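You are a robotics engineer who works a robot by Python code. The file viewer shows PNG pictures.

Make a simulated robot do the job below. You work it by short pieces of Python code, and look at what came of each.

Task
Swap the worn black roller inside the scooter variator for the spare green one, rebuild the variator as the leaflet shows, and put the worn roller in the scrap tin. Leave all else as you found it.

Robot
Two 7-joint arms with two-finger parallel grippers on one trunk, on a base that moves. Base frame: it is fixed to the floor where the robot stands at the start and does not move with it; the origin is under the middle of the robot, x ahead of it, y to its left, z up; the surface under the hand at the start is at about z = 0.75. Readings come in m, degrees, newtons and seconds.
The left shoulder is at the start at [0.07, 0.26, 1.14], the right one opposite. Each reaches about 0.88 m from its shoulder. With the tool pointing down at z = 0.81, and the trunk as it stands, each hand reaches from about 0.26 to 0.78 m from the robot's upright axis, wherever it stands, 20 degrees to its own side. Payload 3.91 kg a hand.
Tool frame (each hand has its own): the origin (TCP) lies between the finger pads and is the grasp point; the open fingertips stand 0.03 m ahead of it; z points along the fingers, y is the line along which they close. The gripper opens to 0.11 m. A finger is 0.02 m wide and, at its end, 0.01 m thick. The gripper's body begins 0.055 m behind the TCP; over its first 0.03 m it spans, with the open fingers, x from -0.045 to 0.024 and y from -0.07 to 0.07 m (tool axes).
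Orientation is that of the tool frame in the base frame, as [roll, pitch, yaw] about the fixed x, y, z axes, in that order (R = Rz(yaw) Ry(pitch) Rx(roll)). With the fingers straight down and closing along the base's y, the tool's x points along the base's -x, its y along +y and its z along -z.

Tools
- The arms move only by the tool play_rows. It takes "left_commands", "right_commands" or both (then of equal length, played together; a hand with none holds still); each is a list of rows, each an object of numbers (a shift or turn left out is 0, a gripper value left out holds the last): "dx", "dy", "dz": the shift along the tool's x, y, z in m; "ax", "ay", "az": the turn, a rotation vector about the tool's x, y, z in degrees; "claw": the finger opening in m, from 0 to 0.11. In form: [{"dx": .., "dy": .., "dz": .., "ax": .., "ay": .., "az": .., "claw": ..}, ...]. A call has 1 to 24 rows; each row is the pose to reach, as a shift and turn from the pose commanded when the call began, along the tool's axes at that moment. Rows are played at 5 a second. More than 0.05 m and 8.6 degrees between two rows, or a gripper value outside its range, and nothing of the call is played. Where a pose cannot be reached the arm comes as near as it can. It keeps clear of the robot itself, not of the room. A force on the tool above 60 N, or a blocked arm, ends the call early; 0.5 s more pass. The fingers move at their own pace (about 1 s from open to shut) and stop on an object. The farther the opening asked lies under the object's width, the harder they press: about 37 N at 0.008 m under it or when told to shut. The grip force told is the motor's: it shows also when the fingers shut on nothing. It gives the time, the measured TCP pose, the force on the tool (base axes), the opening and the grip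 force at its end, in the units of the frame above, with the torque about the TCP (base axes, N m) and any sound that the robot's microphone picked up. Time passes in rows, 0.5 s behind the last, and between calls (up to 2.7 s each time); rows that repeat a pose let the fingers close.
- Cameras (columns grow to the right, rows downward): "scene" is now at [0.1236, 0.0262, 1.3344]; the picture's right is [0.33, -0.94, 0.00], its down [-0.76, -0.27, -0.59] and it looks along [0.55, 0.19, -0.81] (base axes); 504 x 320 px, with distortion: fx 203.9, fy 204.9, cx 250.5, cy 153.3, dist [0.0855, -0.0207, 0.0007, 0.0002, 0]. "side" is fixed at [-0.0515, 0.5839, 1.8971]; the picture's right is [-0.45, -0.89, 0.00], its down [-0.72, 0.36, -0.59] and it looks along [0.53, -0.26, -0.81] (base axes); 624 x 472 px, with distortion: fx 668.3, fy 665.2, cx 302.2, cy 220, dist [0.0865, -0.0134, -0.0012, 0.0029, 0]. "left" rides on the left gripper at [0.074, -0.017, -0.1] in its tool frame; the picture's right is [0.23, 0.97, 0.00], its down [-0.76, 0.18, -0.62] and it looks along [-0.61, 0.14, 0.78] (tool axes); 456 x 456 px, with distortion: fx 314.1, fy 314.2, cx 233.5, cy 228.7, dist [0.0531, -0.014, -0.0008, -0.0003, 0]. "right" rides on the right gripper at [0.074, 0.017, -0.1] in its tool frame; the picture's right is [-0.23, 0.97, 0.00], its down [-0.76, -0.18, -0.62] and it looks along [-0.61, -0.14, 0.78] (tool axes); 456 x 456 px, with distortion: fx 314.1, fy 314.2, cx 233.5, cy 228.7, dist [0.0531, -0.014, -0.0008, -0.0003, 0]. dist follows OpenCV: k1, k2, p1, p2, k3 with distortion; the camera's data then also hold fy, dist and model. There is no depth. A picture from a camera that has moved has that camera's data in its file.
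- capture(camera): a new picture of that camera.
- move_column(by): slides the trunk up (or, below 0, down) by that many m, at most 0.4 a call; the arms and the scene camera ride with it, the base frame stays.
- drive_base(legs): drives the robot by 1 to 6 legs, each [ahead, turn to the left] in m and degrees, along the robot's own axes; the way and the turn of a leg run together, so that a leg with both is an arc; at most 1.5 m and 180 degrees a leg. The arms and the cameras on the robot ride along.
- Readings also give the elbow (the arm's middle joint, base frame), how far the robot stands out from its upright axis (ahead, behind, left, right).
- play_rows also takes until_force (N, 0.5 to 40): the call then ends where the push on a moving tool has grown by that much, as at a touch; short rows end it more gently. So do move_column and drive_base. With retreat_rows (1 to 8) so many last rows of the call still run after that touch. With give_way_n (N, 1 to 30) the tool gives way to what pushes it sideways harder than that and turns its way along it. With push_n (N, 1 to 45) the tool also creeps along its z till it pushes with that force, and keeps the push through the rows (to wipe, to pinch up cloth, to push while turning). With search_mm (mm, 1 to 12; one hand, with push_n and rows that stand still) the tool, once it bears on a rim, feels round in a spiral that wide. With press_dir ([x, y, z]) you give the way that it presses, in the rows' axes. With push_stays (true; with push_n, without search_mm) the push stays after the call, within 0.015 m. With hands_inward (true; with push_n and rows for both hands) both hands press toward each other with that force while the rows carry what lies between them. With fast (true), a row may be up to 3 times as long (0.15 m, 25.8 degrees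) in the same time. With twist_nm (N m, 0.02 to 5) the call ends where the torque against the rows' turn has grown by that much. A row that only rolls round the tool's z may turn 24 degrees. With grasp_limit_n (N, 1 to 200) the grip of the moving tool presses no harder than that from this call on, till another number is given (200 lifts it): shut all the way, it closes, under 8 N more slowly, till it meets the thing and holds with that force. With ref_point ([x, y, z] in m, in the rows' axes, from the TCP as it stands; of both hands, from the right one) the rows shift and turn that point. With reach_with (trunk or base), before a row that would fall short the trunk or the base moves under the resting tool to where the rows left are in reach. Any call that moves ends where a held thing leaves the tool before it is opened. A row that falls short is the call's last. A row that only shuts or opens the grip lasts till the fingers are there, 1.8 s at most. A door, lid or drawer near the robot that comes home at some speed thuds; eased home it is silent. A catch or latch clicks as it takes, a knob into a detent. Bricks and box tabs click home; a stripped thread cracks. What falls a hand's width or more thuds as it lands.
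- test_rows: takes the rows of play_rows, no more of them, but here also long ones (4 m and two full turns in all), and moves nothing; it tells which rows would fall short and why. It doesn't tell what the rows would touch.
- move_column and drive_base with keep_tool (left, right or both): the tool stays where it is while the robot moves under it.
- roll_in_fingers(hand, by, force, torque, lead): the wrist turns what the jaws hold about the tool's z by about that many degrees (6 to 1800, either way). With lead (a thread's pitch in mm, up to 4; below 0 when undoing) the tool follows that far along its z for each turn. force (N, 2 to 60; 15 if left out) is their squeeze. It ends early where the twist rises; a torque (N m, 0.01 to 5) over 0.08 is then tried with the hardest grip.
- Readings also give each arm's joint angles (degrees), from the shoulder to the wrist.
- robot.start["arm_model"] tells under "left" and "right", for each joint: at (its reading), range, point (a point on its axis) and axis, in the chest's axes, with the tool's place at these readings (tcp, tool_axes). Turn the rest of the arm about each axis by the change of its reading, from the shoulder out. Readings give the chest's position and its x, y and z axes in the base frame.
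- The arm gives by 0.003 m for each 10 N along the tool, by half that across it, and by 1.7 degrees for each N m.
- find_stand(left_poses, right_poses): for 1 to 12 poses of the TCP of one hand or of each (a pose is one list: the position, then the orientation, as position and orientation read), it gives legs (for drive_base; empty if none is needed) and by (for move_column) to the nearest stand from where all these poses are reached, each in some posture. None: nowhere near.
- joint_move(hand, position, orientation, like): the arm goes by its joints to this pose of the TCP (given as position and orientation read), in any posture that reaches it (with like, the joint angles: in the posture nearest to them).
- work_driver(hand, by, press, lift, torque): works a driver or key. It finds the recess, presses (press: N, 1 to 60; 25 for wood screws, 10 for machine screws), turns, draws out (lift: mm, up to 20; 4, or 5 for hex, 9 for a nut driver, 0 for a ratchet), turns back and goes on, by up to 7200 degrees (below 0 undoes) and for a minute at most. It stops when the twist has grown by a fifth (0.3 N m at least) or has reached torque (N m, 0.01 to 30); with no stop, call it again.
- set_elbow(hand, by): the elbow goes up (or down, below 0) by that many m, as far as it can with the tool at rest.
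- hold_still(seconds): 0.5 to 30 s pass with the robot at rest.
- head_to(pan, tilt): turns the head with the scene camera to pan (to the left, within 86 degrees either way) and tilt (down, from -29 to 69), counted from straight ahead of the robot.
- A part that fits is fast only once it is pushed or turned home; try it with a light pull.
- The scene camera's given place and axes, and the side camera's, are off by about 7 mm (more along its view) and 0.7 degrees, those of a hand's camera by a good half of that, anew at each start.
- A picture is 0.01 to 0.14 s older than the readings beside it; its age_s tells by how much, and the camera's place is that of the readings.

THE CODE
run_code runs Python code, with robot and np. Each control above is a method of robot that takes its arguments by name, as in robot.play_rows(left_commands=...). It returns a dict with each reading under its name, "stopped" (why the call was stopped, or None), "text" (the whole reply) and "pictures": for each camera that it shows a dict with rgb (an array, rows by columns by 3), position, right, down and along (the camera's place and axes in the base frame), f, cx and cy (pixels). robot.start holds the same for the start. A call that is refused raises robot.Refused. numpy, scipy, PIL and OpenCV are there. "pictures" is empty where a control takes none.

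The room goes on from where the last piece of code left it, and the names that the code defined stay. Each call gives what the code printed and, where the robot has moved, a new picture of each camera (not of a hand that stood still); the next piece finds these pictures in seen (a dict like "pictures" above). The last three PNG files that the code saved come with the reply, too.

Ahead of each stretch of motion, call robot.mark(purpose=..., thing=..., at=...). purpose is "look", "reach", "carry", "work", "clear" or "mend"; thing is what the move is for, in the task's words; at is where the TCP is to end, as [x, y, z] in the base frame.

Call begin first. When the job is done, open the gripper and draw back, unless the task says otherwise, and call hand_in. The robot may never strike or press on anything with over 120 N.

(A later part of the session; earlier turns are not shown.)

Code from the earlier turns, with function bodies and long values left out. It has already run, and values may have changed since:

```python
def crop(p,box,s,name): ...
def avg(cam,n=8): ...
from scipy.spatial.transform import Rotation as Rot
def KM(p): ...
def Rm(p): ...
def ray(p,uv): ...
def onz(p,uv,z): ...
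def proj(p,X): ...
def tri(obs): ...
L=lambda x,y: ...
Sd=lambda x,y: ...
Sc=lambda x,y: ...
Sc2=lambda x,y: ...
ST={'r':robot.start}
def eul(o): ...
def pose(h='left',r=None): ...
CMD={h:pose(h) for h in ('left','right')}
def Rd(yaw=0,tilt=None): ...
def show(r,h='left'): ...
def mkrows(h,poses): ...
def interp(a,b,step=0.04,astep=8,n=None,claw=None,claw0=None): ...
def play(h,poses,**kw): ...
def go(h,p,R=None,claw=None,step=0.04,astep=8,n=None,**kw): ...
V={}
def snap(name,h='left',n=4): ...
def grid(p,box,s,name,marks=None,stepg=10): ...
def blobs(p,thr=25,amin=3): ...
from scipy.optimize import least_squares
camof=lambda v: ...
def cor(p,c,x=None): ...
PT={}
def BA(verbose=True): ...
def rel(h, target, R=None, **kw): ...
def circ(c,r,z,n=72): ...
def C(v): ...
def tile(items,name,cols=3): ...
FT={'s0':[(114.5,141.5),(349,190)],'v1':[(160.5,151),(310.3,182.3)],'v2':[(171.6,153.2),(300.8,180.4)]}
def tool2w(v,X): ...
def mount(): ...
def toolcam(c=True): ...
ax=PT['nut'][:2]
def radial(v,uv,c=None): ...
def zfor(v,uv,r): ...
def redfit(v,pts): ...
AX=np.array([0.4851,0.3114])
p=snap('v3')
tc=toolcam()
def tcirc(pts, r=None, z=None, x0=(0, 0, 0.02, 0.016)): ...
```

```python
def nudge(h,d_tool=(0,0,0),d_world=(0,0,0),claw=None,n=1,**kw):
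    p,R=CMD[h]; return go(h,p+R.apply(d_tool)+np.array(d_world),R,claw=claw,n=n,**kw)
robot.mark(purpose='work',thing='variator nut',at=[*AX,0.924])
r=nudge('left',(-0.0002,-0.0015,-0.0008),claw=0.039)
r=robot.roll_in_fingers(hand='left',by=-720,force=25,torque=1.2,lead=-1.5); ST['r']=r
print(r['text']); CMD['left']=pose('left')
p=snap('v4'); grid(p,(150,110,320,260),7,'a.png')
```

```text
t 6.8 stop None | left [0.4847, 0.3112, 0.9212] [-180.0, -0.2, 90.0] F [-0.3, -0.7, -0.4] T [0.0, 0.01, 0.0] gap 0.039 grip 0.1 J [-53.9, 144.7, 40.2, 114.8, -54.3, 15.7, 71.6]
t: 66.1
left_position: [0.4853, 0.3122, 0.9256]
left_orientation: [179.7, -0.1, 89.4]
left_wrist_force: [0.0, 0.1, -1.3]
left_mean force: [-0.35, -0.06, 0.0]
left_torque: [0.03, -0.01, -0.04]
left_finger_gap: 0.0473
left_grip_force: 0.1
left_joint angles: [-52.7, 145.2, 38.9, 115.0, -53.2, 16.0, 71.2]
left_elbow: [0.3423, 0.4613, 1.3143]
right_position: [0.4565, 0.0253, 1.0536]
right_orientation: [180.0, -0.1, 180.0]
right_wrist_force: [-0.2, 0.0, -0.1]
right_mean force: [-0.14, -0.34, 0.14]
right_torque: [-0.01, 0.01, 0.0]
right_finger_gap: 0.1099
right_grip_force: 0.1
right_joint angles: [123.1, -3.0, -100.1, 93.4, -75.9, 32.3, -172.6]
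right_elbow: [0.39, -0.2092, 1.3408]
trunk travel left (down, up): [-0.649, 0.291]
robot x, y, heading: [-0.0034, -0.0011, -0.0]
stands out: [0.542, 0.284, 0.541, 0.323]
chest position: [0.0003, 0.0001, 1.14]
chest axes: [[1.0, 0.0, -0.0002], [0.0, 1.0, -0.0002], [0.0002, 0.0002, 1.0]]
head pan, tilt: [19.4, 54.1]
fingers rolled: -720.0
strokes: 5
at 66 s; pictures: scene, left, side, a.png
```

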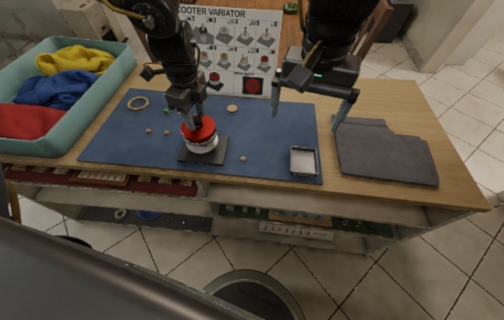

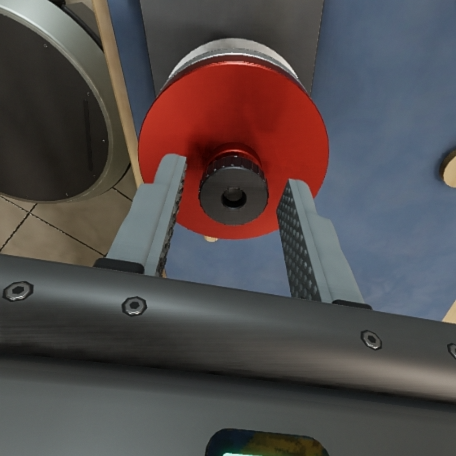

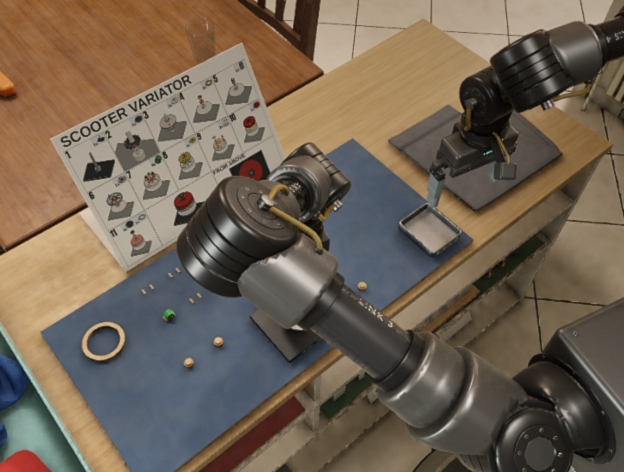

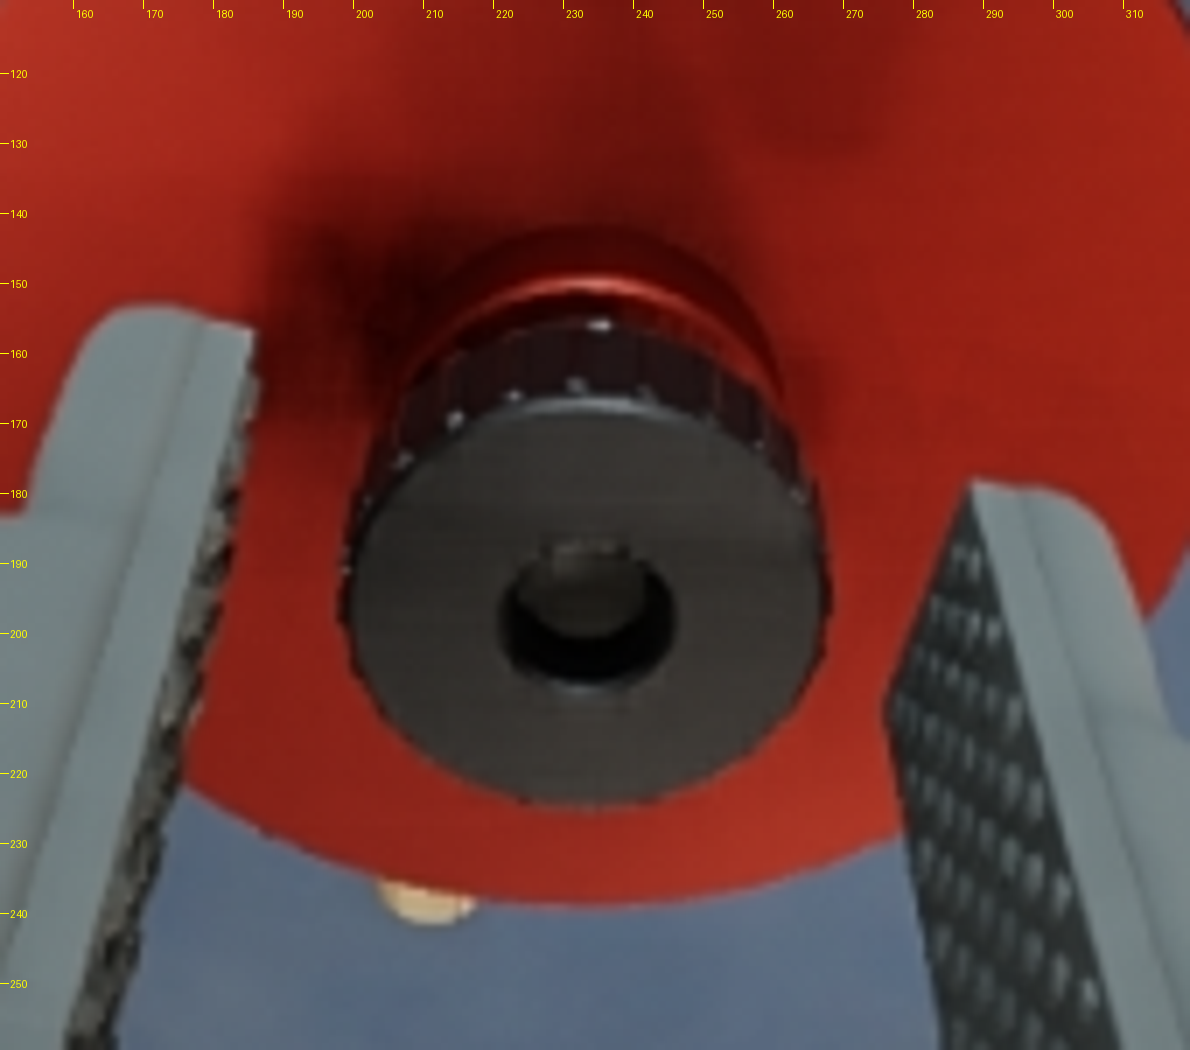

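```python
r=robot.roll_in_fingers(hand='left',by=-1800,force=20,lead=-2.0); ST['r']=r
print(r['text']); CMD['left']=pose('left')
p=snap('v5'); grid(p,(150,110,320,260),7,'a.png')
```

```text
t: 138.3
left_position: [0.4857, 0.3113, 0.9361]
left_orientation: [179.8, -0.3, 169.2]
left_wrist_force: [0.7, -0.8, 0.0]
left_torque: [-0.02, 0.01, 0.0]
left_finger_gap: 0.0293
left_grip_force: 17.8
left_joint angles: [-53.3, 143.8, 43.1, 114.6, -57.8, 17.3, 150.3]
left_elbow: [0.338, 0.4678, 1.3127]
right_position: [0.4566, 0.0253, 1.0536]
right_orientation: [180.0, -0.1, 180.0]
right_wrist_force: [0.7, -0.2, -0.7]
right_torque: [0.0, 0.0, -0.03]
right_finger_gap: 0.1099
right_grip_force: 0.1
right_joint angles: [123.1, -3.0, -100.1, 93.4, -75.9, 32.3, -172.6]
right_elbow: [0.39, -0.2092, 1.3408]
trunk travel left (down, up): [-0.649, 0.291]
robot x, y, heading: [-0.0034, -0.0011, -0.0]
stands out: [0.535, 0.284, 0.547, 0.323]
chest position: [0.0004, 0.0001, 1.14]
chest axes: [[1.0, 0.0, -0.0002], [0.0, 1.0, -0.0002], [0.0002, 0.0002, 1.0]]
head pan, tilt: [19.4, 54.1]
fingers rolled: -980.0
strokes: 6
stopped: it has come off its thread and is still held
at 138 s; pictures: scene, left, side, a.png
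```

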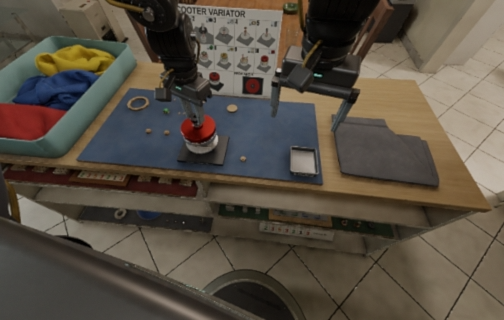

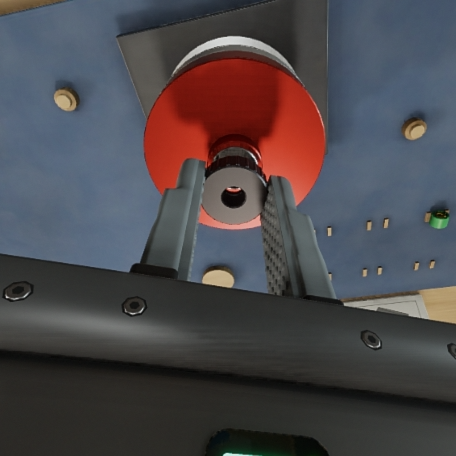

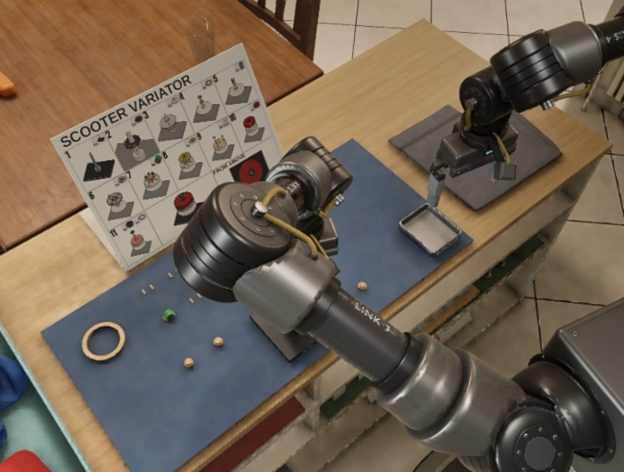

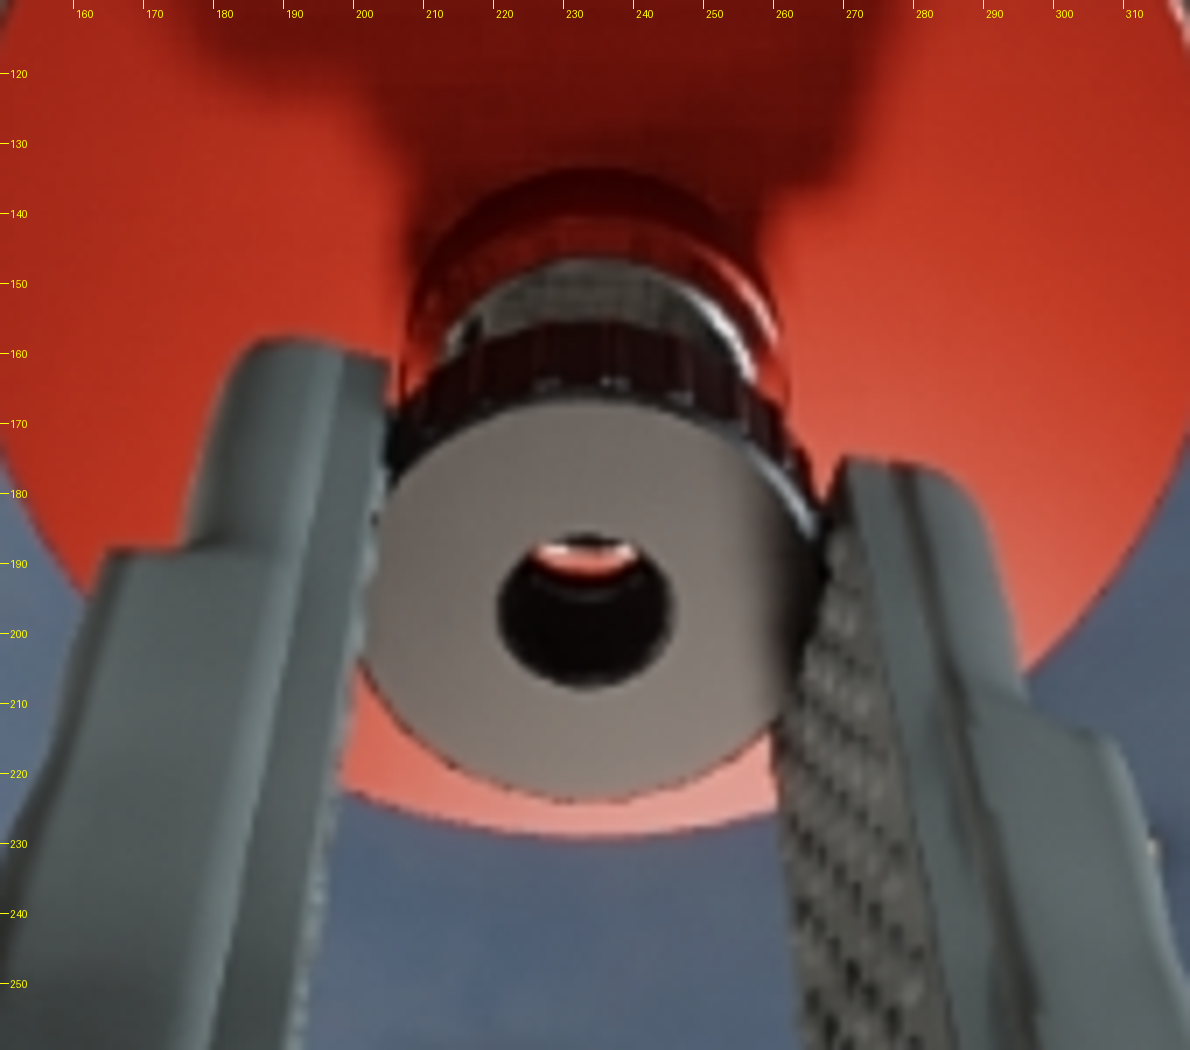

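```python
robot.mark(purpose='carry',thing='variator nut',at=[0.59,0.19,0.80])
p0,R0=CMD['left']
r=play('left',interp(CMD['left'],(p0+[0,0,.02],R0),n=2)+interp((p0+[0,0,.02],R0),(p0+[0.025,-0.02,.028],Rd(-20)),n=2))
p=snap('v6'); grid(p,(150,60,340,230),7,'a.png')
crop(avg('scene'),(175,100,225,160),18,'b.png')
```

```text
t 139.6 stop None | left [0.5081, 0.2928, 0.9644] [-179.7, 0.0, 160.2] F [-0.4, 0.8, -0.8] T [0.02, -0.04, 0.01] gap 0.0292 grip 36.0 J [-52.9, 146.7, 46.7, 109.2, -60.4, 22.2, 140.2]
at 140 s; pictures: scene, left, side, a.png, b.png
```

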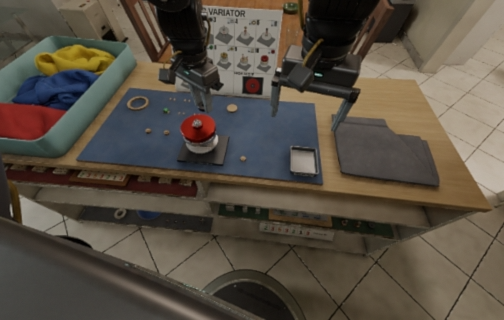

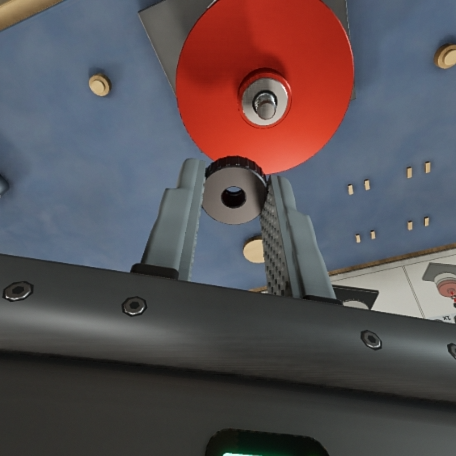

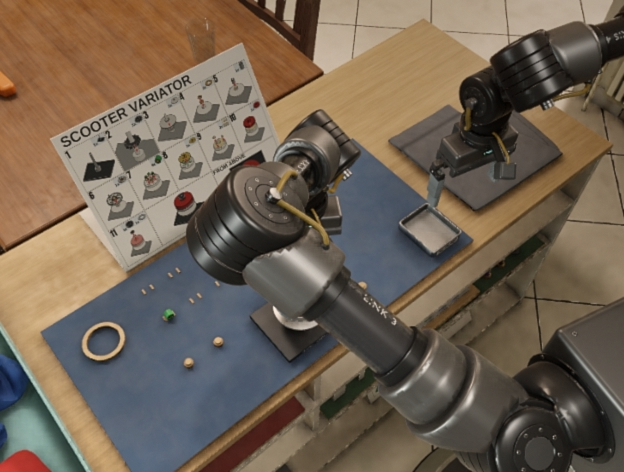

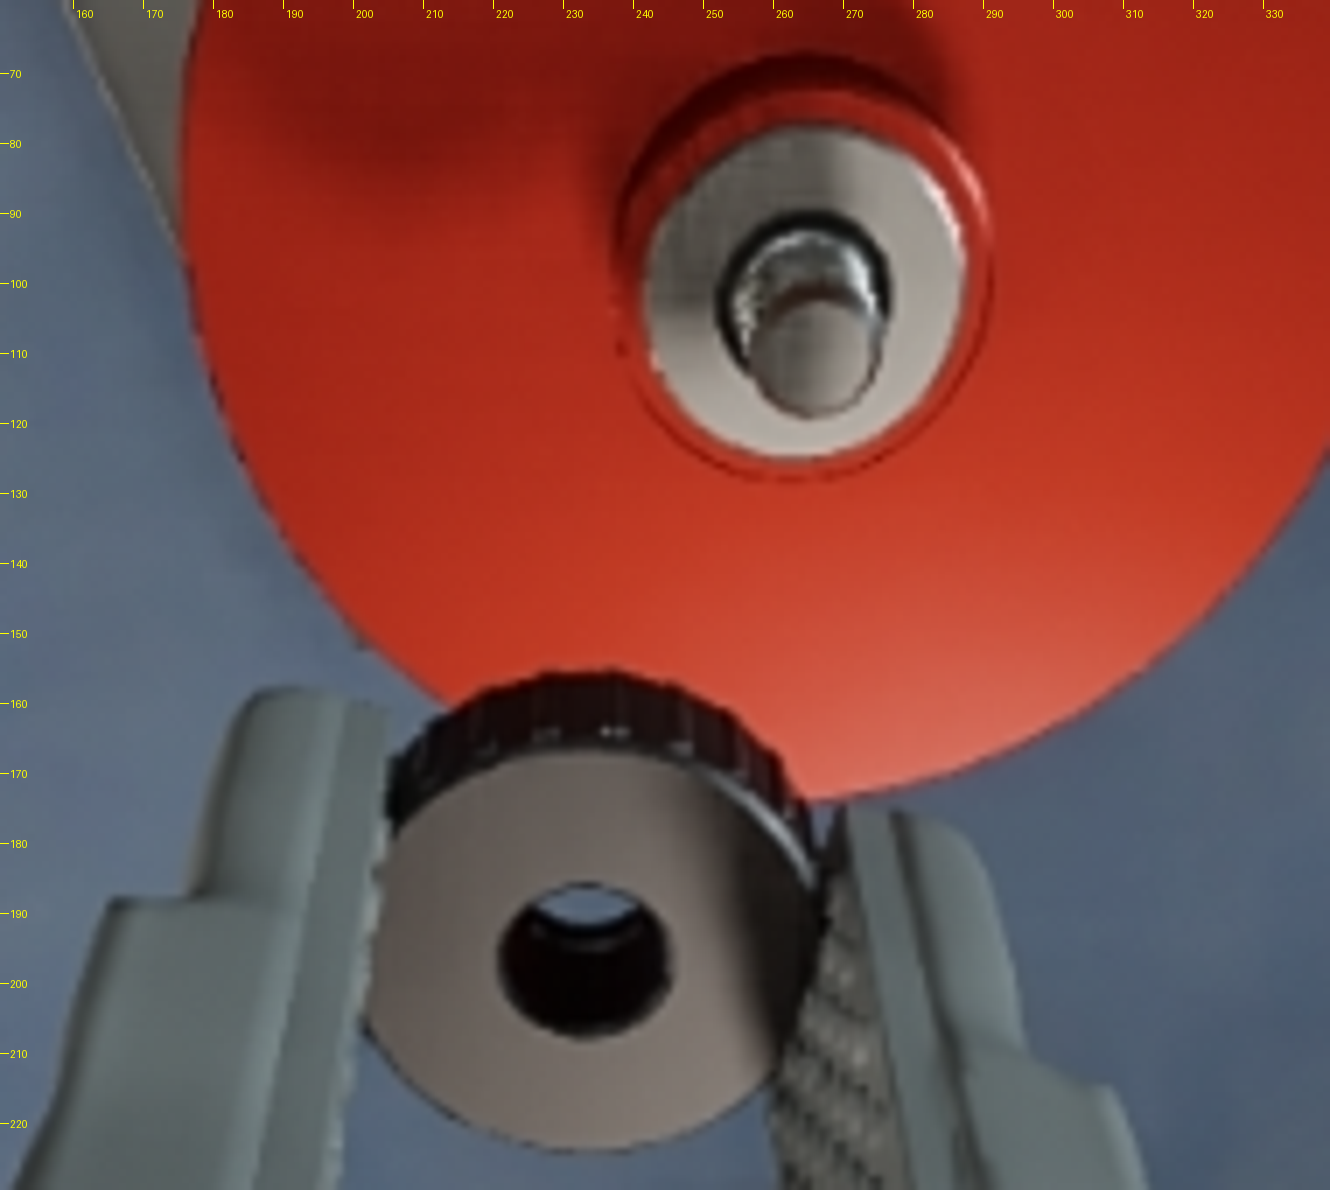

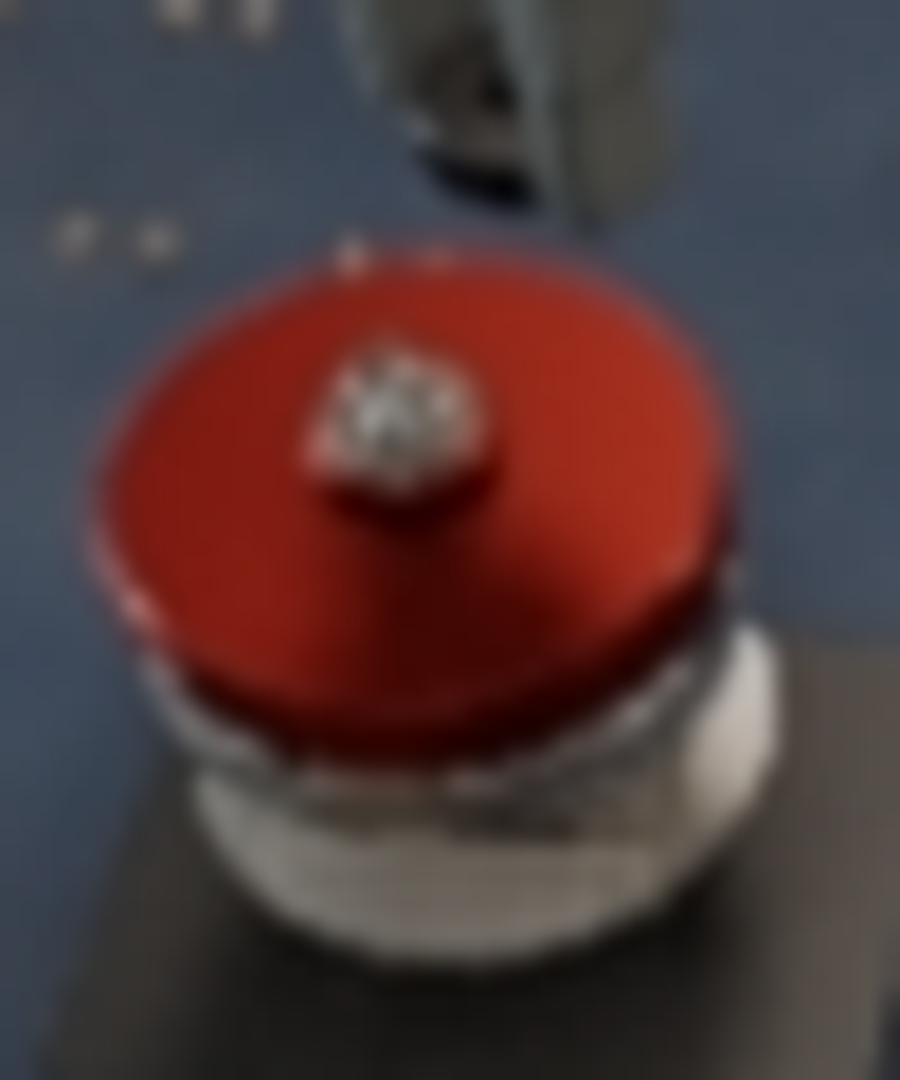

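```python
def path(h,wps,step=0.04,astep=8,claws=None):
    out=[];cur=CMD[h]
    for i,w in enumerate(wps):
        out+=interp(cur,(np.array(w[0],float),w[1]),step,astep,claw=w[2] if len(w)>2 else None); cur=(np.array(w[0],float),w[1])
    return out
def test(h,poses): print(robot.test_rows(**{h+'_commands':mkrows(h,poses)})['text'])
NUT=np.array([0.615,0.20])
robot.mark(purpose='carry',thing='variator nut',at=[*NUT,0.79])
ps=path('left',[([0.585,0.225,0.95],Rd(-20)),([*NUT,0.88],Rd(-20)),([*NUT,0.808],Rd(-20))])
test('left',ps)
```

```text
left hand would fall short: row 2, 3, 4, 5, 6, 7, 8 (row 2: joint 1, 2 at its end (1 is at the shoulder); short by 0.03 m and 0.0 degrees; another posture of the arm reaches the last pose; with reach_with the robot looks for a place from which the rows are in reach)
at 140 s; pictures: scene, side
```

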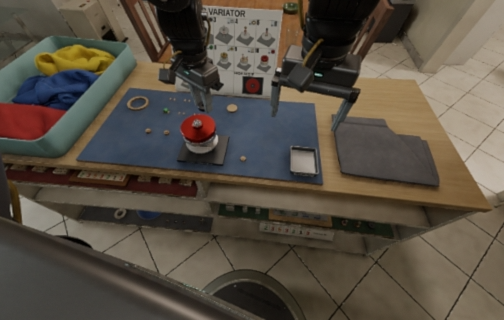

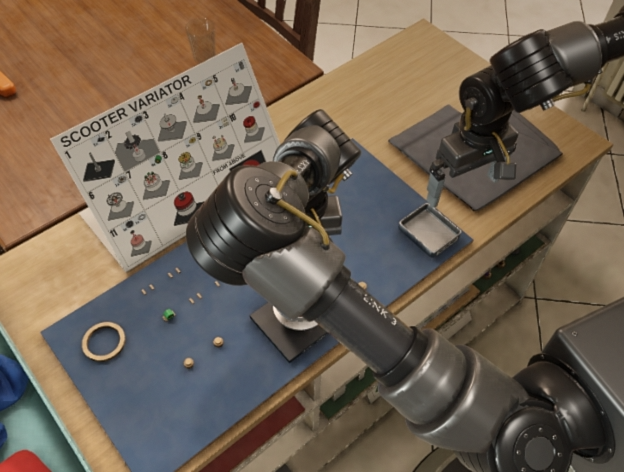

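```python
AM=robot.start['arm_model']
def fk(h,q):
    m=AM[h]; R=np.eye(3); t=np.zeros(3); pts=[]
    for i in range(7):
        a=np.array(m['axis'][i]);a=a/np.linalg.norm(a);p=np.array(m['point'][i])
        pts.append(R@p+t)
        Ri=Rot.from_rotvec(a*np.radians(q[i]-m['at'][i])).as_matrix()
        t=t+R@(p-Ri@p); R=R@Ri
    ch=np.array([0,0,1.14])
    return R@np.array(m['tcp'])+t+ch, R@np.array(m['tool_axes']).T, np.array(pts)+ch
def ik(h,p,R,q0,w=1e-5):
    lo,hi=np.array(AM[h]['range']).T; q0=np.clip(q0,lo+1.1,hi-1.1)
    def f(q):
        P,M,_=fk(h,q); return np.r_[P-p,0.2*Rot.from_matrix(M.T@R.as_matrix()).as_rotvec(),w*(q-q0)]
    s=least_squares(f,q0,bounds=(lo+1,hi-1)); return s.x.round(0),round(float(np.linalg.norm(s.fun[:6])),4)
qL=np.array(ST['r']['left_joint angles']);qR=np.array(ST['r']['right_joint angles'])
print(fk('left',qL)[0])
tin=onz(C('side'),(431,229),.765); print('tin',tin)
T={'var':[*AX,.87],'varhi':[*AX,.97],'pegM':[.5055,.47,.795],'ring':[.601,.657,.81],'green':[.597,.533,.79],'disc':[.703,.299,.80],'pegR':[.49,.174,.795],'tin':[*tin[:2],.82],'n1':[.615,.33,.79],'n2':[.44,.50,.79],'n3':[.615,.2,.79]}
for k,p in T.items():
    print(k,'L',ik('left',p,Rd(-45),qL),'L2',ik('left',p,Rd(-45),np.array([110,20,-110,100,-60,20,100.])),'R',ik('right',p,Rd(-45),qR))
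```

```text
[0.5086 0.2924 0.9657]
tin [ 0.5457 -0.0226  0.765 ]
var L (array([-62., 144.,  41., 113., -53.,   9., 116.]), 0.0) L2 (array([ 109.,   42., -122.,  112.,  -67.,    6.,  113.]), 0.0) R (array([  88.,  -22.,  -92.,   63.,  -64.,   -3., -141.]), 0.1068)
varhi L (array([-49., 143.,  44., 114., -60.,  21., 116.]), 0.0) L2 (array([ 121.,   42., -118.,  113.,  -75.,   18.,  113.]), 0.0) R (array([ 105.,  -22.,  -97.,   67.,  -60.,   14., -130.]), 0.1056)
pegM L (array([-65., 138.,  19.,  95., -35.,  15.,  93.]), 0.0) L2 (array([ 103.,   53., -131.,   92.,  -60.,    7.,   82.]), 0.0) R (array([  65.,  -22.,  -84.,   59.,  -43.,  -24., -167.]), 0.2161)
ring L (array([-65., 139.,  -4.,  67., -11.,  33.,  88.]), 0.0574) L2 (array([  86.,   36., -146.,   18.,  -55.,   51.,   47.]), 0.0137) R (array([  67.,  -22.,  -88.,   56.,  -26.,  -18., -171.]), 0.3781)
green L (array([-65., 146.,   2.,  79., -14.,  26.,  97.]), 0.0406) L2 (array([  98.,   39., -141.,   56.,  -52.,   29.,   69.]), 0.0) R (array([  67.,  -22.,  -87.,   53.,  -34.,  -19., -171.]), 0.2816)
disc L (array([-65., 146.,  31.,  90., -27.,  13., 104.]), 0.1243) L2 (array([  91.,    7., -146.,   33.,  -53.,   45.,   86.]), 0.0) R (array([  79.,  -22.,  -95.,   35.,  -48.,   -7., -171.]), 0.1634)
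pegR L (array([-65., 146.,  39., 120., -33.,  -1., 122.]), 0.0922) L2 (array([  97.,   22., -119.,  105.,  -63.,   -0.,  127.]), 0.0) R (array([  80.,  -22.,  -92.,   54.,  -80.,   -8., -150.]), 0.0272)
tin L (array([-65., 146.,  50., 120., -27.,   0., 128.]), 0.2175) L2 (array([  96.,   -9., -116.,   70.,  -66.,   15.,  126.]), 0.0) R (array([  96.,   -1., -113.,   77.,  -69.,   10., -146.]), 0.0)
n1 L (array([-65., 146.,  27.,  96., -29.,  12., 105.]), 0.0722) L2 (array([  97.,   28., -128.,   71.,  -58.,   16.,   91.]), 0.0) R (array([  74.,  -22.,  -85.,   43.,  -54.,  -18., -171.]), 0.1492)
n2 L (array([-63., 123.,  25., 103., -46.,   5.,  85.]), 0.0) L2 (array([ 104.,   64., -130.,  102.,  -62.,    1.,   80.]), 0.0) R (array([  60.,  -22.,  -84.,   65.,  -41.,  -28., -167.]), 0.2299)
n3 L (array([-65., 146.,  36., 105., -29.,   6., 113.]), 0.123) L2 (array([  95.,   15., -123.,   71.,  -61.,   15.,  104.]), 0.0) R (array([  82.,  -22.,  -97.,   38.,  -64.,   -3., -166.]), 0.0772)
at 140 s; pictures: none, as the robot has not moved
```

```python
q2=np.array([110,20,-110,100,-60,20,100.])
for a,b in (([.508,.293,1.02],[.615,.2,1.0]),([.508,.293,1.02],[.47,.58,1.0]),([.45,.45,1.02],[.45,.58,1.0]),([.40,.55,1.02],[.42,.60,1.0])):
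    qa,ea=ik('left',a,Rd(-20),qL); qb,eb=ik('left',b,Rd(-20),q2)
    print(a,b,qa,ea,qb,eb)
    for s in np.linspace(0,1,7):
        P,M,pts=fk('left',qa+(qb-qa)*s); print('   ',P,M[:,2],'elbow',pts[3])
```

```text
[0.508, 0.293, 1.02] [0.615, 0.2, 1.0] [-49. 146.  52. 107. -68.  28. 137.] 0.0 [ 115.   16. -117.   73.  -78.   29.  125.] 0.0
    [0.5095 0.2919 1.0208] [ 0.0012 -0.0039 -1.    ] elbow [0.3294 0.4511 1.3406]
    [0.4676 0.5166 1.0711] [ 0.1732 -0.0524 -0.9835] elbow [0.1788 0.5652 1.3377]
    [0.4023 0.598  0.9855] [ 0.2617 -0.3014 -0.9169] elbow [0.0926 0.6296 1.2236]
    [0.4311 0.5159 0.8715] [ 0.218  -0.6035 -0.767 ] elbow [0.133  0.631  1.0911]
    [0.5056 0.3527 0.843 ] [-0.0078 -0.7258 -0.6878] elbow [0.2652 0.5716 1.0464]
    [0.5603 0.2271 0.8897] [-0.1838 -0.5132 -0.8384] elbow [0.388  0.4666 1.1279]
    [0.6156 0.2015 1.0005] [-0.0015 -0.0098 -1.    ] elbow [0.4123 0.3376 1.2844]
[0.508, 0.293, 1.02] [0.47, 0.58, 1.0] [-49. 146.  52. 107. -68.  28. 137.] 0.0 [ 137.   60. -142.   84.  -83.   23.   86.] 0.0
    [0.5095 0.2919 1.0208] [ 0.0012 -0.0039 -1.    ] elbow [0.3294 0.4511 1.3406]
    [0.4613 0.5214 1.1034] [ 0.1613  0.1013 -0.9817] elbow [0.1777 0.5355 1.3778]
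    [0.3579 0.6442 1.0617] [ 0.2193 -0.0235 -0.9754] elbow [0.0616 0.5991 1.3104]
    [0.3309 0.641  0.9495] [ 0.2256 -0.2701 -0.936 ] elbow [0.0413 0.6335 1.2014]
    [0.3803 0.5734 0.8811] [ 0.1309 -0.4308 -0.8929] elbow [0.1093 0.6375 1.1367]
    [0.4411 0.5349 0.8968] [ 0.0102 -0.3433 -0.9392] elbow [0.1979 0.6163 1.1661]
    [0.4688 0.5815 0.9989] [ 0.001  -0.013  -0.9999] elbow [0.2279 0.578  1.274 ]
[0.45, 0.45, 1.02] [0.45, 0.58, 1.0] [-35. 128.  35. 110. -73.  26. 117.] 0.0 [ 142.   62. -145.   89.  -83.   22.   88.] 0.0
    [0.4515 0.4513 1.0202] [-0.0011  0.0041 -1.    ] elbow [0.2323 0.547  1.328 ]
    [0.3831 0.5755 1.0313] [ 0.0884 -0.0357 -0.9954] elbow [0.1173 0.5958 1.3107]
    [0.3341 0.6116 0.9712] [ 0.1377 -0.2029 -0.9695] elbow [0.0582 0.6272 1.2355]
    [0.3458 0.5787 0.9025] [ 0.1253 -0.3773 -0.9176] elbow [0.0742 0.6391 1.1591]
    [0.393  0.53   0.8783] [ 0.0472 -0.4296 -0.9018] elbow [0.1399 0.633  1.1344]
    [0.4386 0.5219 0.911 ] [-0.0122 -0.2934 -0.9559] elbow [0.2018 0.6135 1.1808]
    [0.4526 0.5801 1.0036] [ 0.013  -0.007  -0.9999] elbow [0.2088 0.5856 1.277 ]
[0.4, 0.55, 1.02] [0.42, 0.6, 1.0] [-22. 116.  24. 106. -83.  23.  97.] 0.0 [ 145.   67. -146.   91.  -83.   18.   86.] 0.0227
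    [0.3981 0.5495 1.0179] [-0.0029  0.0009 -1.    ] elbow [0.1625 0.5944 1.2939]
    [0.3436 0.6073 0.9935] [ 0.0536 -0.0927 -0.9942] elbow [0.089  0.6208 1.2565]
    [0.3262 0.6079 0.9376] [ 0.0872 -0.2385 -0.9672] elbow [0.0655 0.6357 1.1939]
    [0.351  0.574  0.8931] [ 0.0776 -0.3496 -0.9337] elbow [0.0921 0.6389 1.1453]
    [0.3942 0.542  0.8853] [ 0.0382 -0.3545 -0.9343] elbow [0.1445 0.6321 1.1398]
    [0.4311 0.5451 0.919 ] [ 0.0228 -0.228  -0.9734] elbow [0.1862 0.6186 1.1838]
    [0.439  0.5973 0.9928] [ 0.0573 -0.0044 -0.9983] elbow [0.1848 0.6014 1.2597]
at 140 s; pictures: none, as the robot has not moved
```

```python
robot.mark(purpose='carry',thing='variator nut',at=[*NUT,0.79])
r=go('left',[0.505,0.32,1.015],Rd(-20),step=0.03)
try:
    r=robot.joint_move(hand='left',position=[0.60,0.23,1.0],orientation=[180,0,160],like=[115,20,-118,78,-77,27,122]); ST['r']=r; CMD['left']=(np.array([.60,.23,1.0]),Rd(-20)); print(r['text'])
except robot.Refused as e: print('refused',e)
```

```text
t 140.5 stop None | left [0.5035, 0.3203, 1.0156] [180.0, -0.1, 160.3] F [-0.2, -0.3, -0.9] T [0.01, 0.02, 0.02] gap 0.0292 grip 35.8 J [-45.5, 144.5, 45.1, 108.2, -64.2, 28.4, 135.3]
refused it found no way there; nothing moved
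at 141 s; pictures: scene, left, side
```

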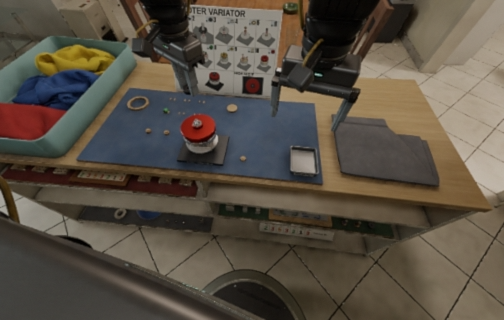

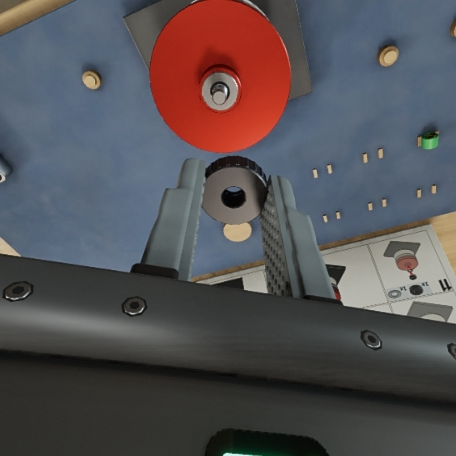

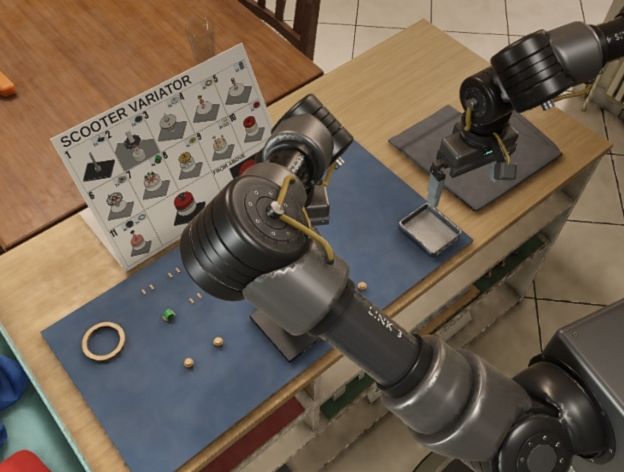

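```python
p=snap('v7'); print([b for b in blobs(p) if b[1]>12])
crop(p,(330,215,456,330),9,'a.png')
done=False
for tgt in ([0.45,0.56,0.98],[0.43,0.59,0.96]):
    qb,eb=ik('left',tgt,Rd(-20),q2); print(tgt,qb,eb)
    robot.mark(purpose='carry',thing='variator nut',at=[tgt[0],tgt[1],0.79])
    try:
        r=robot.joint_move(hand='left',position=tgt,orientation=[180,0,160],like=[float(x) for x in qb]); ST['r']=r; CMD['left']=(np.array(tgt),Rd(-20)); print(r['text']); break
    except robot.Refused as e: print('refused',e)
```

```text
[([24.1, 11.2], 1298, [73, 35]), ([262.4, 13.8], 20, [13, 13]), ([453.6, 32.0], 34, [5, 11]), ([152.0, 48.7], 48, [10, 31]), ([388.3, 56.0], 299, [20, 21]), ([291.2, 77.0], 23, [2, 23]), ([90.7, 79.7], 247, [18, 18]), ([219.7, 91.7], 820, [36, 37]), ([419.0, 141.0], 27, [3, 9]), ([380.0, 152.9], 42, [5, 9]), ([364.8, 158.1], 39, [5, 9]), ([329.0, 168.4], 32, [5, 8]), ([231.8, 204.2], 2203, [56, 74]), ([315.0, 173.1], 31, [5, 9]), ([433.2, 189.1], 36, [5, 9]), ([418.5, 193.1], 29, [4, 8]), ([383.6, 202.4], 29, [4, 8]), ([369.8, 206.0], 28, [5, 7]), ([337.6, 214.8], 22, [4, 7]), ([324.8, 218.0], 21, [4, 7]), ([413.3, 223.8], 38, [13, 5]), ([358.2, 237.8], 39, [14, 6]), ([6.8, 248.7], 183, [20, 19]), ([329.1, 244.5], 72, [23, 9]), ([252.6, 263.8], 89, [25, 9]), ([237.2, 276.7], 887, [75, 26]), ([340.1, 295.4], 19, [4, 12]), ([434.1, 316.6], 27, [15, 5])]
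[0.45, 0.56, 0.98] [ 137.   64. -140.   94.  -83.   19.   93.] 0.0
refused it found no way there; nothing moved
[0.43, 0.59, 0.96] [ 139.   68. -143.   93.  -83.   16.   88.] 0.0
refused it found no way there; nothing moved
at 141 s; pictures: scene, side, a.png
```

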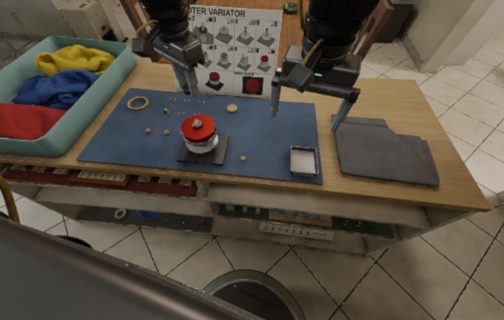

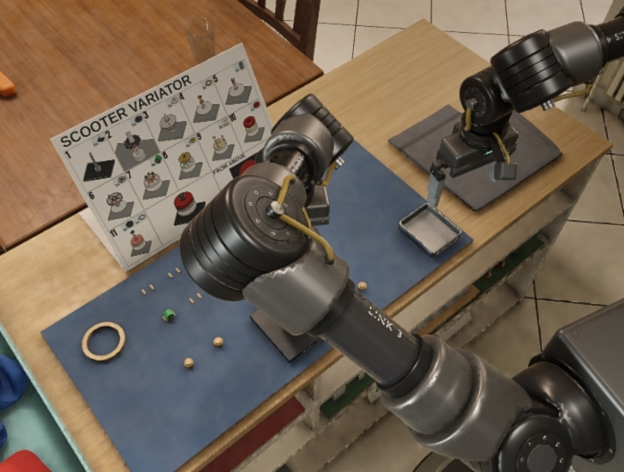

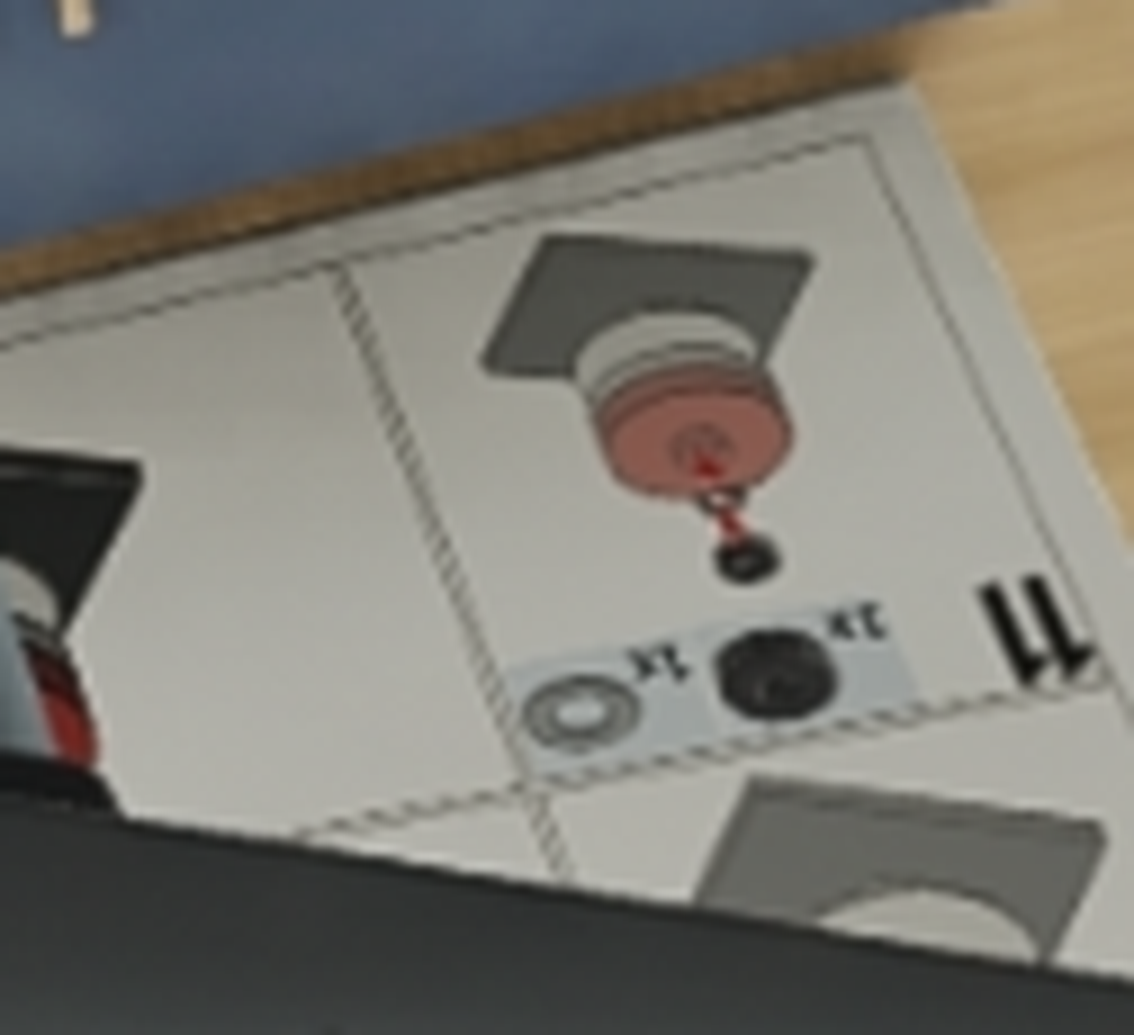

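```python
qL=np.array(ST['r']['left_joint angles']); P0=fk('left',qL)[0]
def evalpath(qa,qb,verb=False):
    Pa=fk('left',qa)[0];Pb=fk('left',qb)[0];dev=0;zmin=9;tilt=0
    for s in np.linspace(0,1,21):
        P,M,pts=fk('left',qa+(qb-qa)*s); u=np.clip((P-Pa)@(Pb-Pa)/((Pb-Pa)@(Pb-Pa)),0,1)
        dev=max(dev,np.linalg.norm(P-(Pa+u*(Pb-Pa)))); zmin=min(zmin,P[2]); tilt=max(tilt,np.degrees(np.arccos(-M[2,2])))
        if verb and round(s*20)%2==0: print('   ',P,M[:,2],'elbow',pts[3])
    return round(dev,3),round(min(Pa[2],Pb[2])-zmin,3),round(tilt)
for tgt in ([.43,.58,.90],[.43,.58,.86],[.40,.58,.88],[.38,.56,.9],[.40,.54,.87],[.44,.62,.88]):
    for seed in ([140,70,-140,95,-83,15,90],[110,70,-120,95,-70,0,90],[80,75,-90,100,-70,0,90]):
        qb,eb=ik('left',tgt,Rd(-20),np.array(seed,float)); print(tgt,qb,eb,evalpath(qL,qb))
```

```text
[0.43, 0.58, 0.9] [ 130.   70. -142.   96.  -75.   12.   91.] 0.0 (np.float64(0.183), np.float64(0.057), 20)
[0.43, 0.58, 0.9] [ 119.   73. -124.   94.  -83.    8.   89.] 0.0 (np.float64(0.188), np.float64(0.042), 16)
[0.43, 0.58, 0.9] [ 119.   73. -124.   94.  -83.    8.   89.] 0.0 (np.float64(0.188), np.float64(0.042), 16)
[0.43, 0.58, 0.86] [ 124.   70. -143.   95.  -69.   10.   92.] 0.0 (np.float64(0.206), np.float64(0.045), 19)
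[0.43, 0.58, 0.86] [ 111.   73. -122.   93.  -78.    5.   89.] 0.0 (np.float64(0.211), np.float64(0.029), 14)
[0.43, 0.58, 0.86] [ 100.   74. -107.   92.  -83.    2.   88.] 0.0 (np.float64(0.214), np.float64(0.018), 14)
[0.4, 0.58, 0.88] [ 132.   75. -144.  101.  -76.    8.   92.] 0.0 (np.float64(0.198), np.float64(0.041), 17)
[0.4, 0.58, 0.88] [ 117.   78. -123.  100.  -83.    4.   91.] 0.0 (np.float64(0.203), np.float64(0.025), 14)
[0.4, 0.58, 0.88] [ 117.   78. -123.  100.  -83.    4.   91.] 0.0 (np.float64(0.203), np.float64(0.025), 14)
[0.38, 0.56, 0.9] [ 137.   78. -143.  109.  -82.    7.   97.] 0.0 (np.float64(0.194), np.float64(0.038), 16)
[0.38, 0.56, 0.9] [ 134.   78. -139.  108.  -83.    6.   97.] 0.0 (np.float64(0.192), np.float64(0.037), 15)
[0.38, 0.56, 0.9] [ 134.   78. -139.  108.  -83.    6.   97.] 0.0 (np.float64(0.192), np.float64(0.037), 15)
[0.4, 0.54, 0.87] [ 129.   73. -142.  108.  -73.    6.  101.] 0.0 (np.float64(0.205), np.float64(0.037), 18)
[0.4, 0.54, 0.87] [ 113.   76. -120.  107.  -81.    3.  100.] 0.0 (np.float64(0.209), np.float64(0.022), 13)
[0.4, 0.54, 0.87] [ 109.   77. -114.  107.  -83.    2.   99.] 0.0 (np.float64(0.208), np.float64(0.018), 13)
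[0.44, 0.62, 0.88] [ 126.   68. -144.   85.  -71.   14.   83.] 0.0 (np.float64(0.187), np.float64(0.065), 20)
[0.44, 0.62, 0.88] [ 113.   72. -123.   83.  -80.    8.   80.] 0.0 (np.float64(0.199), np.float64(0.04), 15)
[0.44, 0.62, 0.88] [ 108.   73. -116.   82.  -83.    6.   79.] 0.0 (np.float64(0.202), np.float64(0.034), 14)
at 141 s; pictures: none, as the robot has not moved
```

```python
for z in (.78,.85,.9): print(z,[onz(C('scene'),q,z)[:2] for q in ((134,55),(100,95),(62,145))],[onz(C('side'),q,z)[:2] for q in ((5,358),(45,420),(70,465))])
qb,eb=ik('left',[.44,.57,.90],Rd(-20),np.array([119,72,-128,95,-78,8,90.])); print(qb,eb,evalpath(qL,qb,True))
```

```text
0.78 [array([0.8644, 0.8584]), array([0.5774, 0.7995]), array([0.3391, 0.7323])] [array([0.6391, 0.8175]), array([0.4963, 0.7826]), array([0.4051, 0.7647])]
0.85 [array([0.7712, 0.7523]), array([0.5209, 0.701 ]), array([0.313 , 0.6424])] [array([0.5959, 0.8028]), array([0.462, 0.77 ]), array([0.3766, 0.7533])]
0.9 [array([0.7047, 0.6766]), array([0.4805, 0.6307]), array([0.2944, 0.5782])] [array([0.565 , 0.7923]), array([0.4375, 0.7611]), array([0.3562, 0.7452])]
    [0.5037 0.3194 1.0172] [-0.0003 -0.0005 -1.    ] elbow [0.314  0.4617 1.3494]
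    [0.4886 0.449  1.0676] [ 0.1133  0.09   -0.9895] elbow [0.2326 0.507  1.3779]
    [0.4387 0.5549 1.088 ] [ 0.1709  0.1204 -0.9779] elbow [0.1523 0.5478 1.3735]
    [0.3798 0.6258 1.0687] [ 0.1968  0.087  -0.9766] elbow [0.0862 0.5821 1.3402]
    [0.3356 0.658  1.0178] [ 0.2068  0.0017 -0.9784] elbow [0.0445 0.6089 1.2874]
    [0.3188 0.6555 0.9544] [ 0.2016 -0.1093 -0.9734] elbow [0.0323 0.6273 1.228 ]
    [0.3282 0.6289 0.8979] [ 0.1741 -0.2117 -0.9617] elbow [0.0484 0.6373 1.1758]
    [0.3544 0.5932 0.8611] [ 0.1234 -0.2705 -0.9548] elbow [0.086  0.6392 1.1424]
    [0.3867 0.564  0.8485] [ 0.0631 -0.2587 -0.9639] elbow [0.1341 0.634  1.135 ]
    [0.4175 0.5541 0.8604] [ 0.016  -0.1647 -0.9862] elbow [0.1798 0.6229 1.1553]
    [0.4414 0.5704 0.8978] [-0.0017  0.004  -1.    ] elbow [0.2113 0.6071 1.1999]
[ 120.   70. -128.   94.  -80.    9.   91.] 0.0 (np.float64(0.19), np.float64(0.049), 17)
at 141 s; pictures: none, as the robot has not moved
```

```python
NUT=np.array([0.43,0.58])
robot.mark(purpose='carry',thing='variator nut',at=[*NUT,0.79])
try:
    r=robot.joint_move(hand='left',position=[*NUT,0.90],orientation=[180,0,160],like=[120,73,-126,94,-82,8,89]); ST['r']=r; CMD['left']=(np.array([*NUT,.90]),Rd(-20)); print(r['text'])
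    p=snap('v8'); print([b for b in blobs(p) if b[1]>12])
except robot.Refused as e: print('refused',e)
```

```text
refused it found no way there; nothing moved
at 141 s; pictures: scene, side
```

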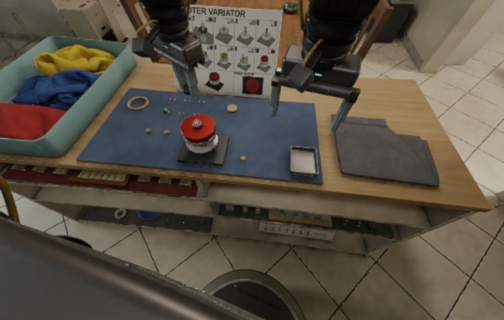

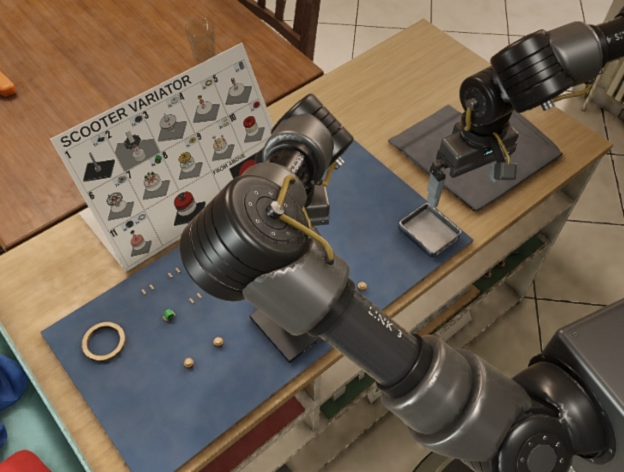

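```python
def evalsync(qa,qb):
    Pa=fk('left',qa)[0];Pb=fk('left',qb)[0]
    return round(max(np.linalg.norm(fk('left',qa+(qb-qa)*s)[0]-(Pa+s*(Pb-Pa))) for s in np.linspace(0,1,21)),3)
for a in ([.40,.56,.95],[.36,.57,.93],[.34,.57,.91]):
    q=qL.copy()
    for s in np.linspace(0,1,8)[1:]: q,e=ik('left',P0+(np.array(a)-P0)*s,Rd(-20),q)
    print(a,q,e)
    for b in ([.43,.58,.85],[.40,.58,.85]):
        qb,eb=ik('left',b,Rd(-20),np.array([110,75,-120,98,-76,4,90.])); print('    ',b,qb,eb,evalpath(q,qb),evalsync(q,qb))
ps=path('left',[([.36,.57,.93],Rd(-20))]); test('left',ps)
ps=path('left',[([.43,.58,.95],Rd(-20)),([.43,.58,.785],Rd(-20))]); test('left',ps)
```

```text
[0.4, 0.56, 0.95] [-29. 112.  21. 106. -75.  16.  98.] 0.0
     [0.43, 0.58, 0.85] [ 109.   73. -121.   93.  -77.    5.   89.] 0.0 (np.float64(0.104), np.float64(0.039), 12) 0.106
     [0.4, 0.58, 0.85] [ 110.   78. -121.   99.  -79.    2.   90.] 0.0 (np.float64(0.091), np.float64(0.025), 9) 0.099
[0.36, 0.57, 0.93] [-21. 103.  19. 111. -83.  10.  96.] 0.0
     [0.43, 0.58, 0.85] [ 109.   73. -121.   93.  -77.    5.   89.] 0.0 (np.float64(0.074), np.float64(0.035), 12) 0.075
     [0.4, 0.58, 0.85] [ 110.   78. -121.   99.  -79.    2.   90.] 0.0 (np.float64(0.058), np.float64(0.021), 8) 0.061
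[0.34, 0.57, 0.91] [-12. 100.   9. 114. -83.   7.  96.] 0.0
     [0.43, 0.58, 0.85] [ 109.   73. -121.   93.  -77.    5.   89.] 0.0 (np.float64(0.068), np.float64(0.036), 11) 0.069
     [0.4, 0.58, 0.85] [ 110.   78. -121.   99.  -79.    2.   90.] 0.0 (np.float64(0.051), np.float64(0.021), 8) 0.053
every row is in reach
every row is in reach
at 141 s; pictures: scene, side
```

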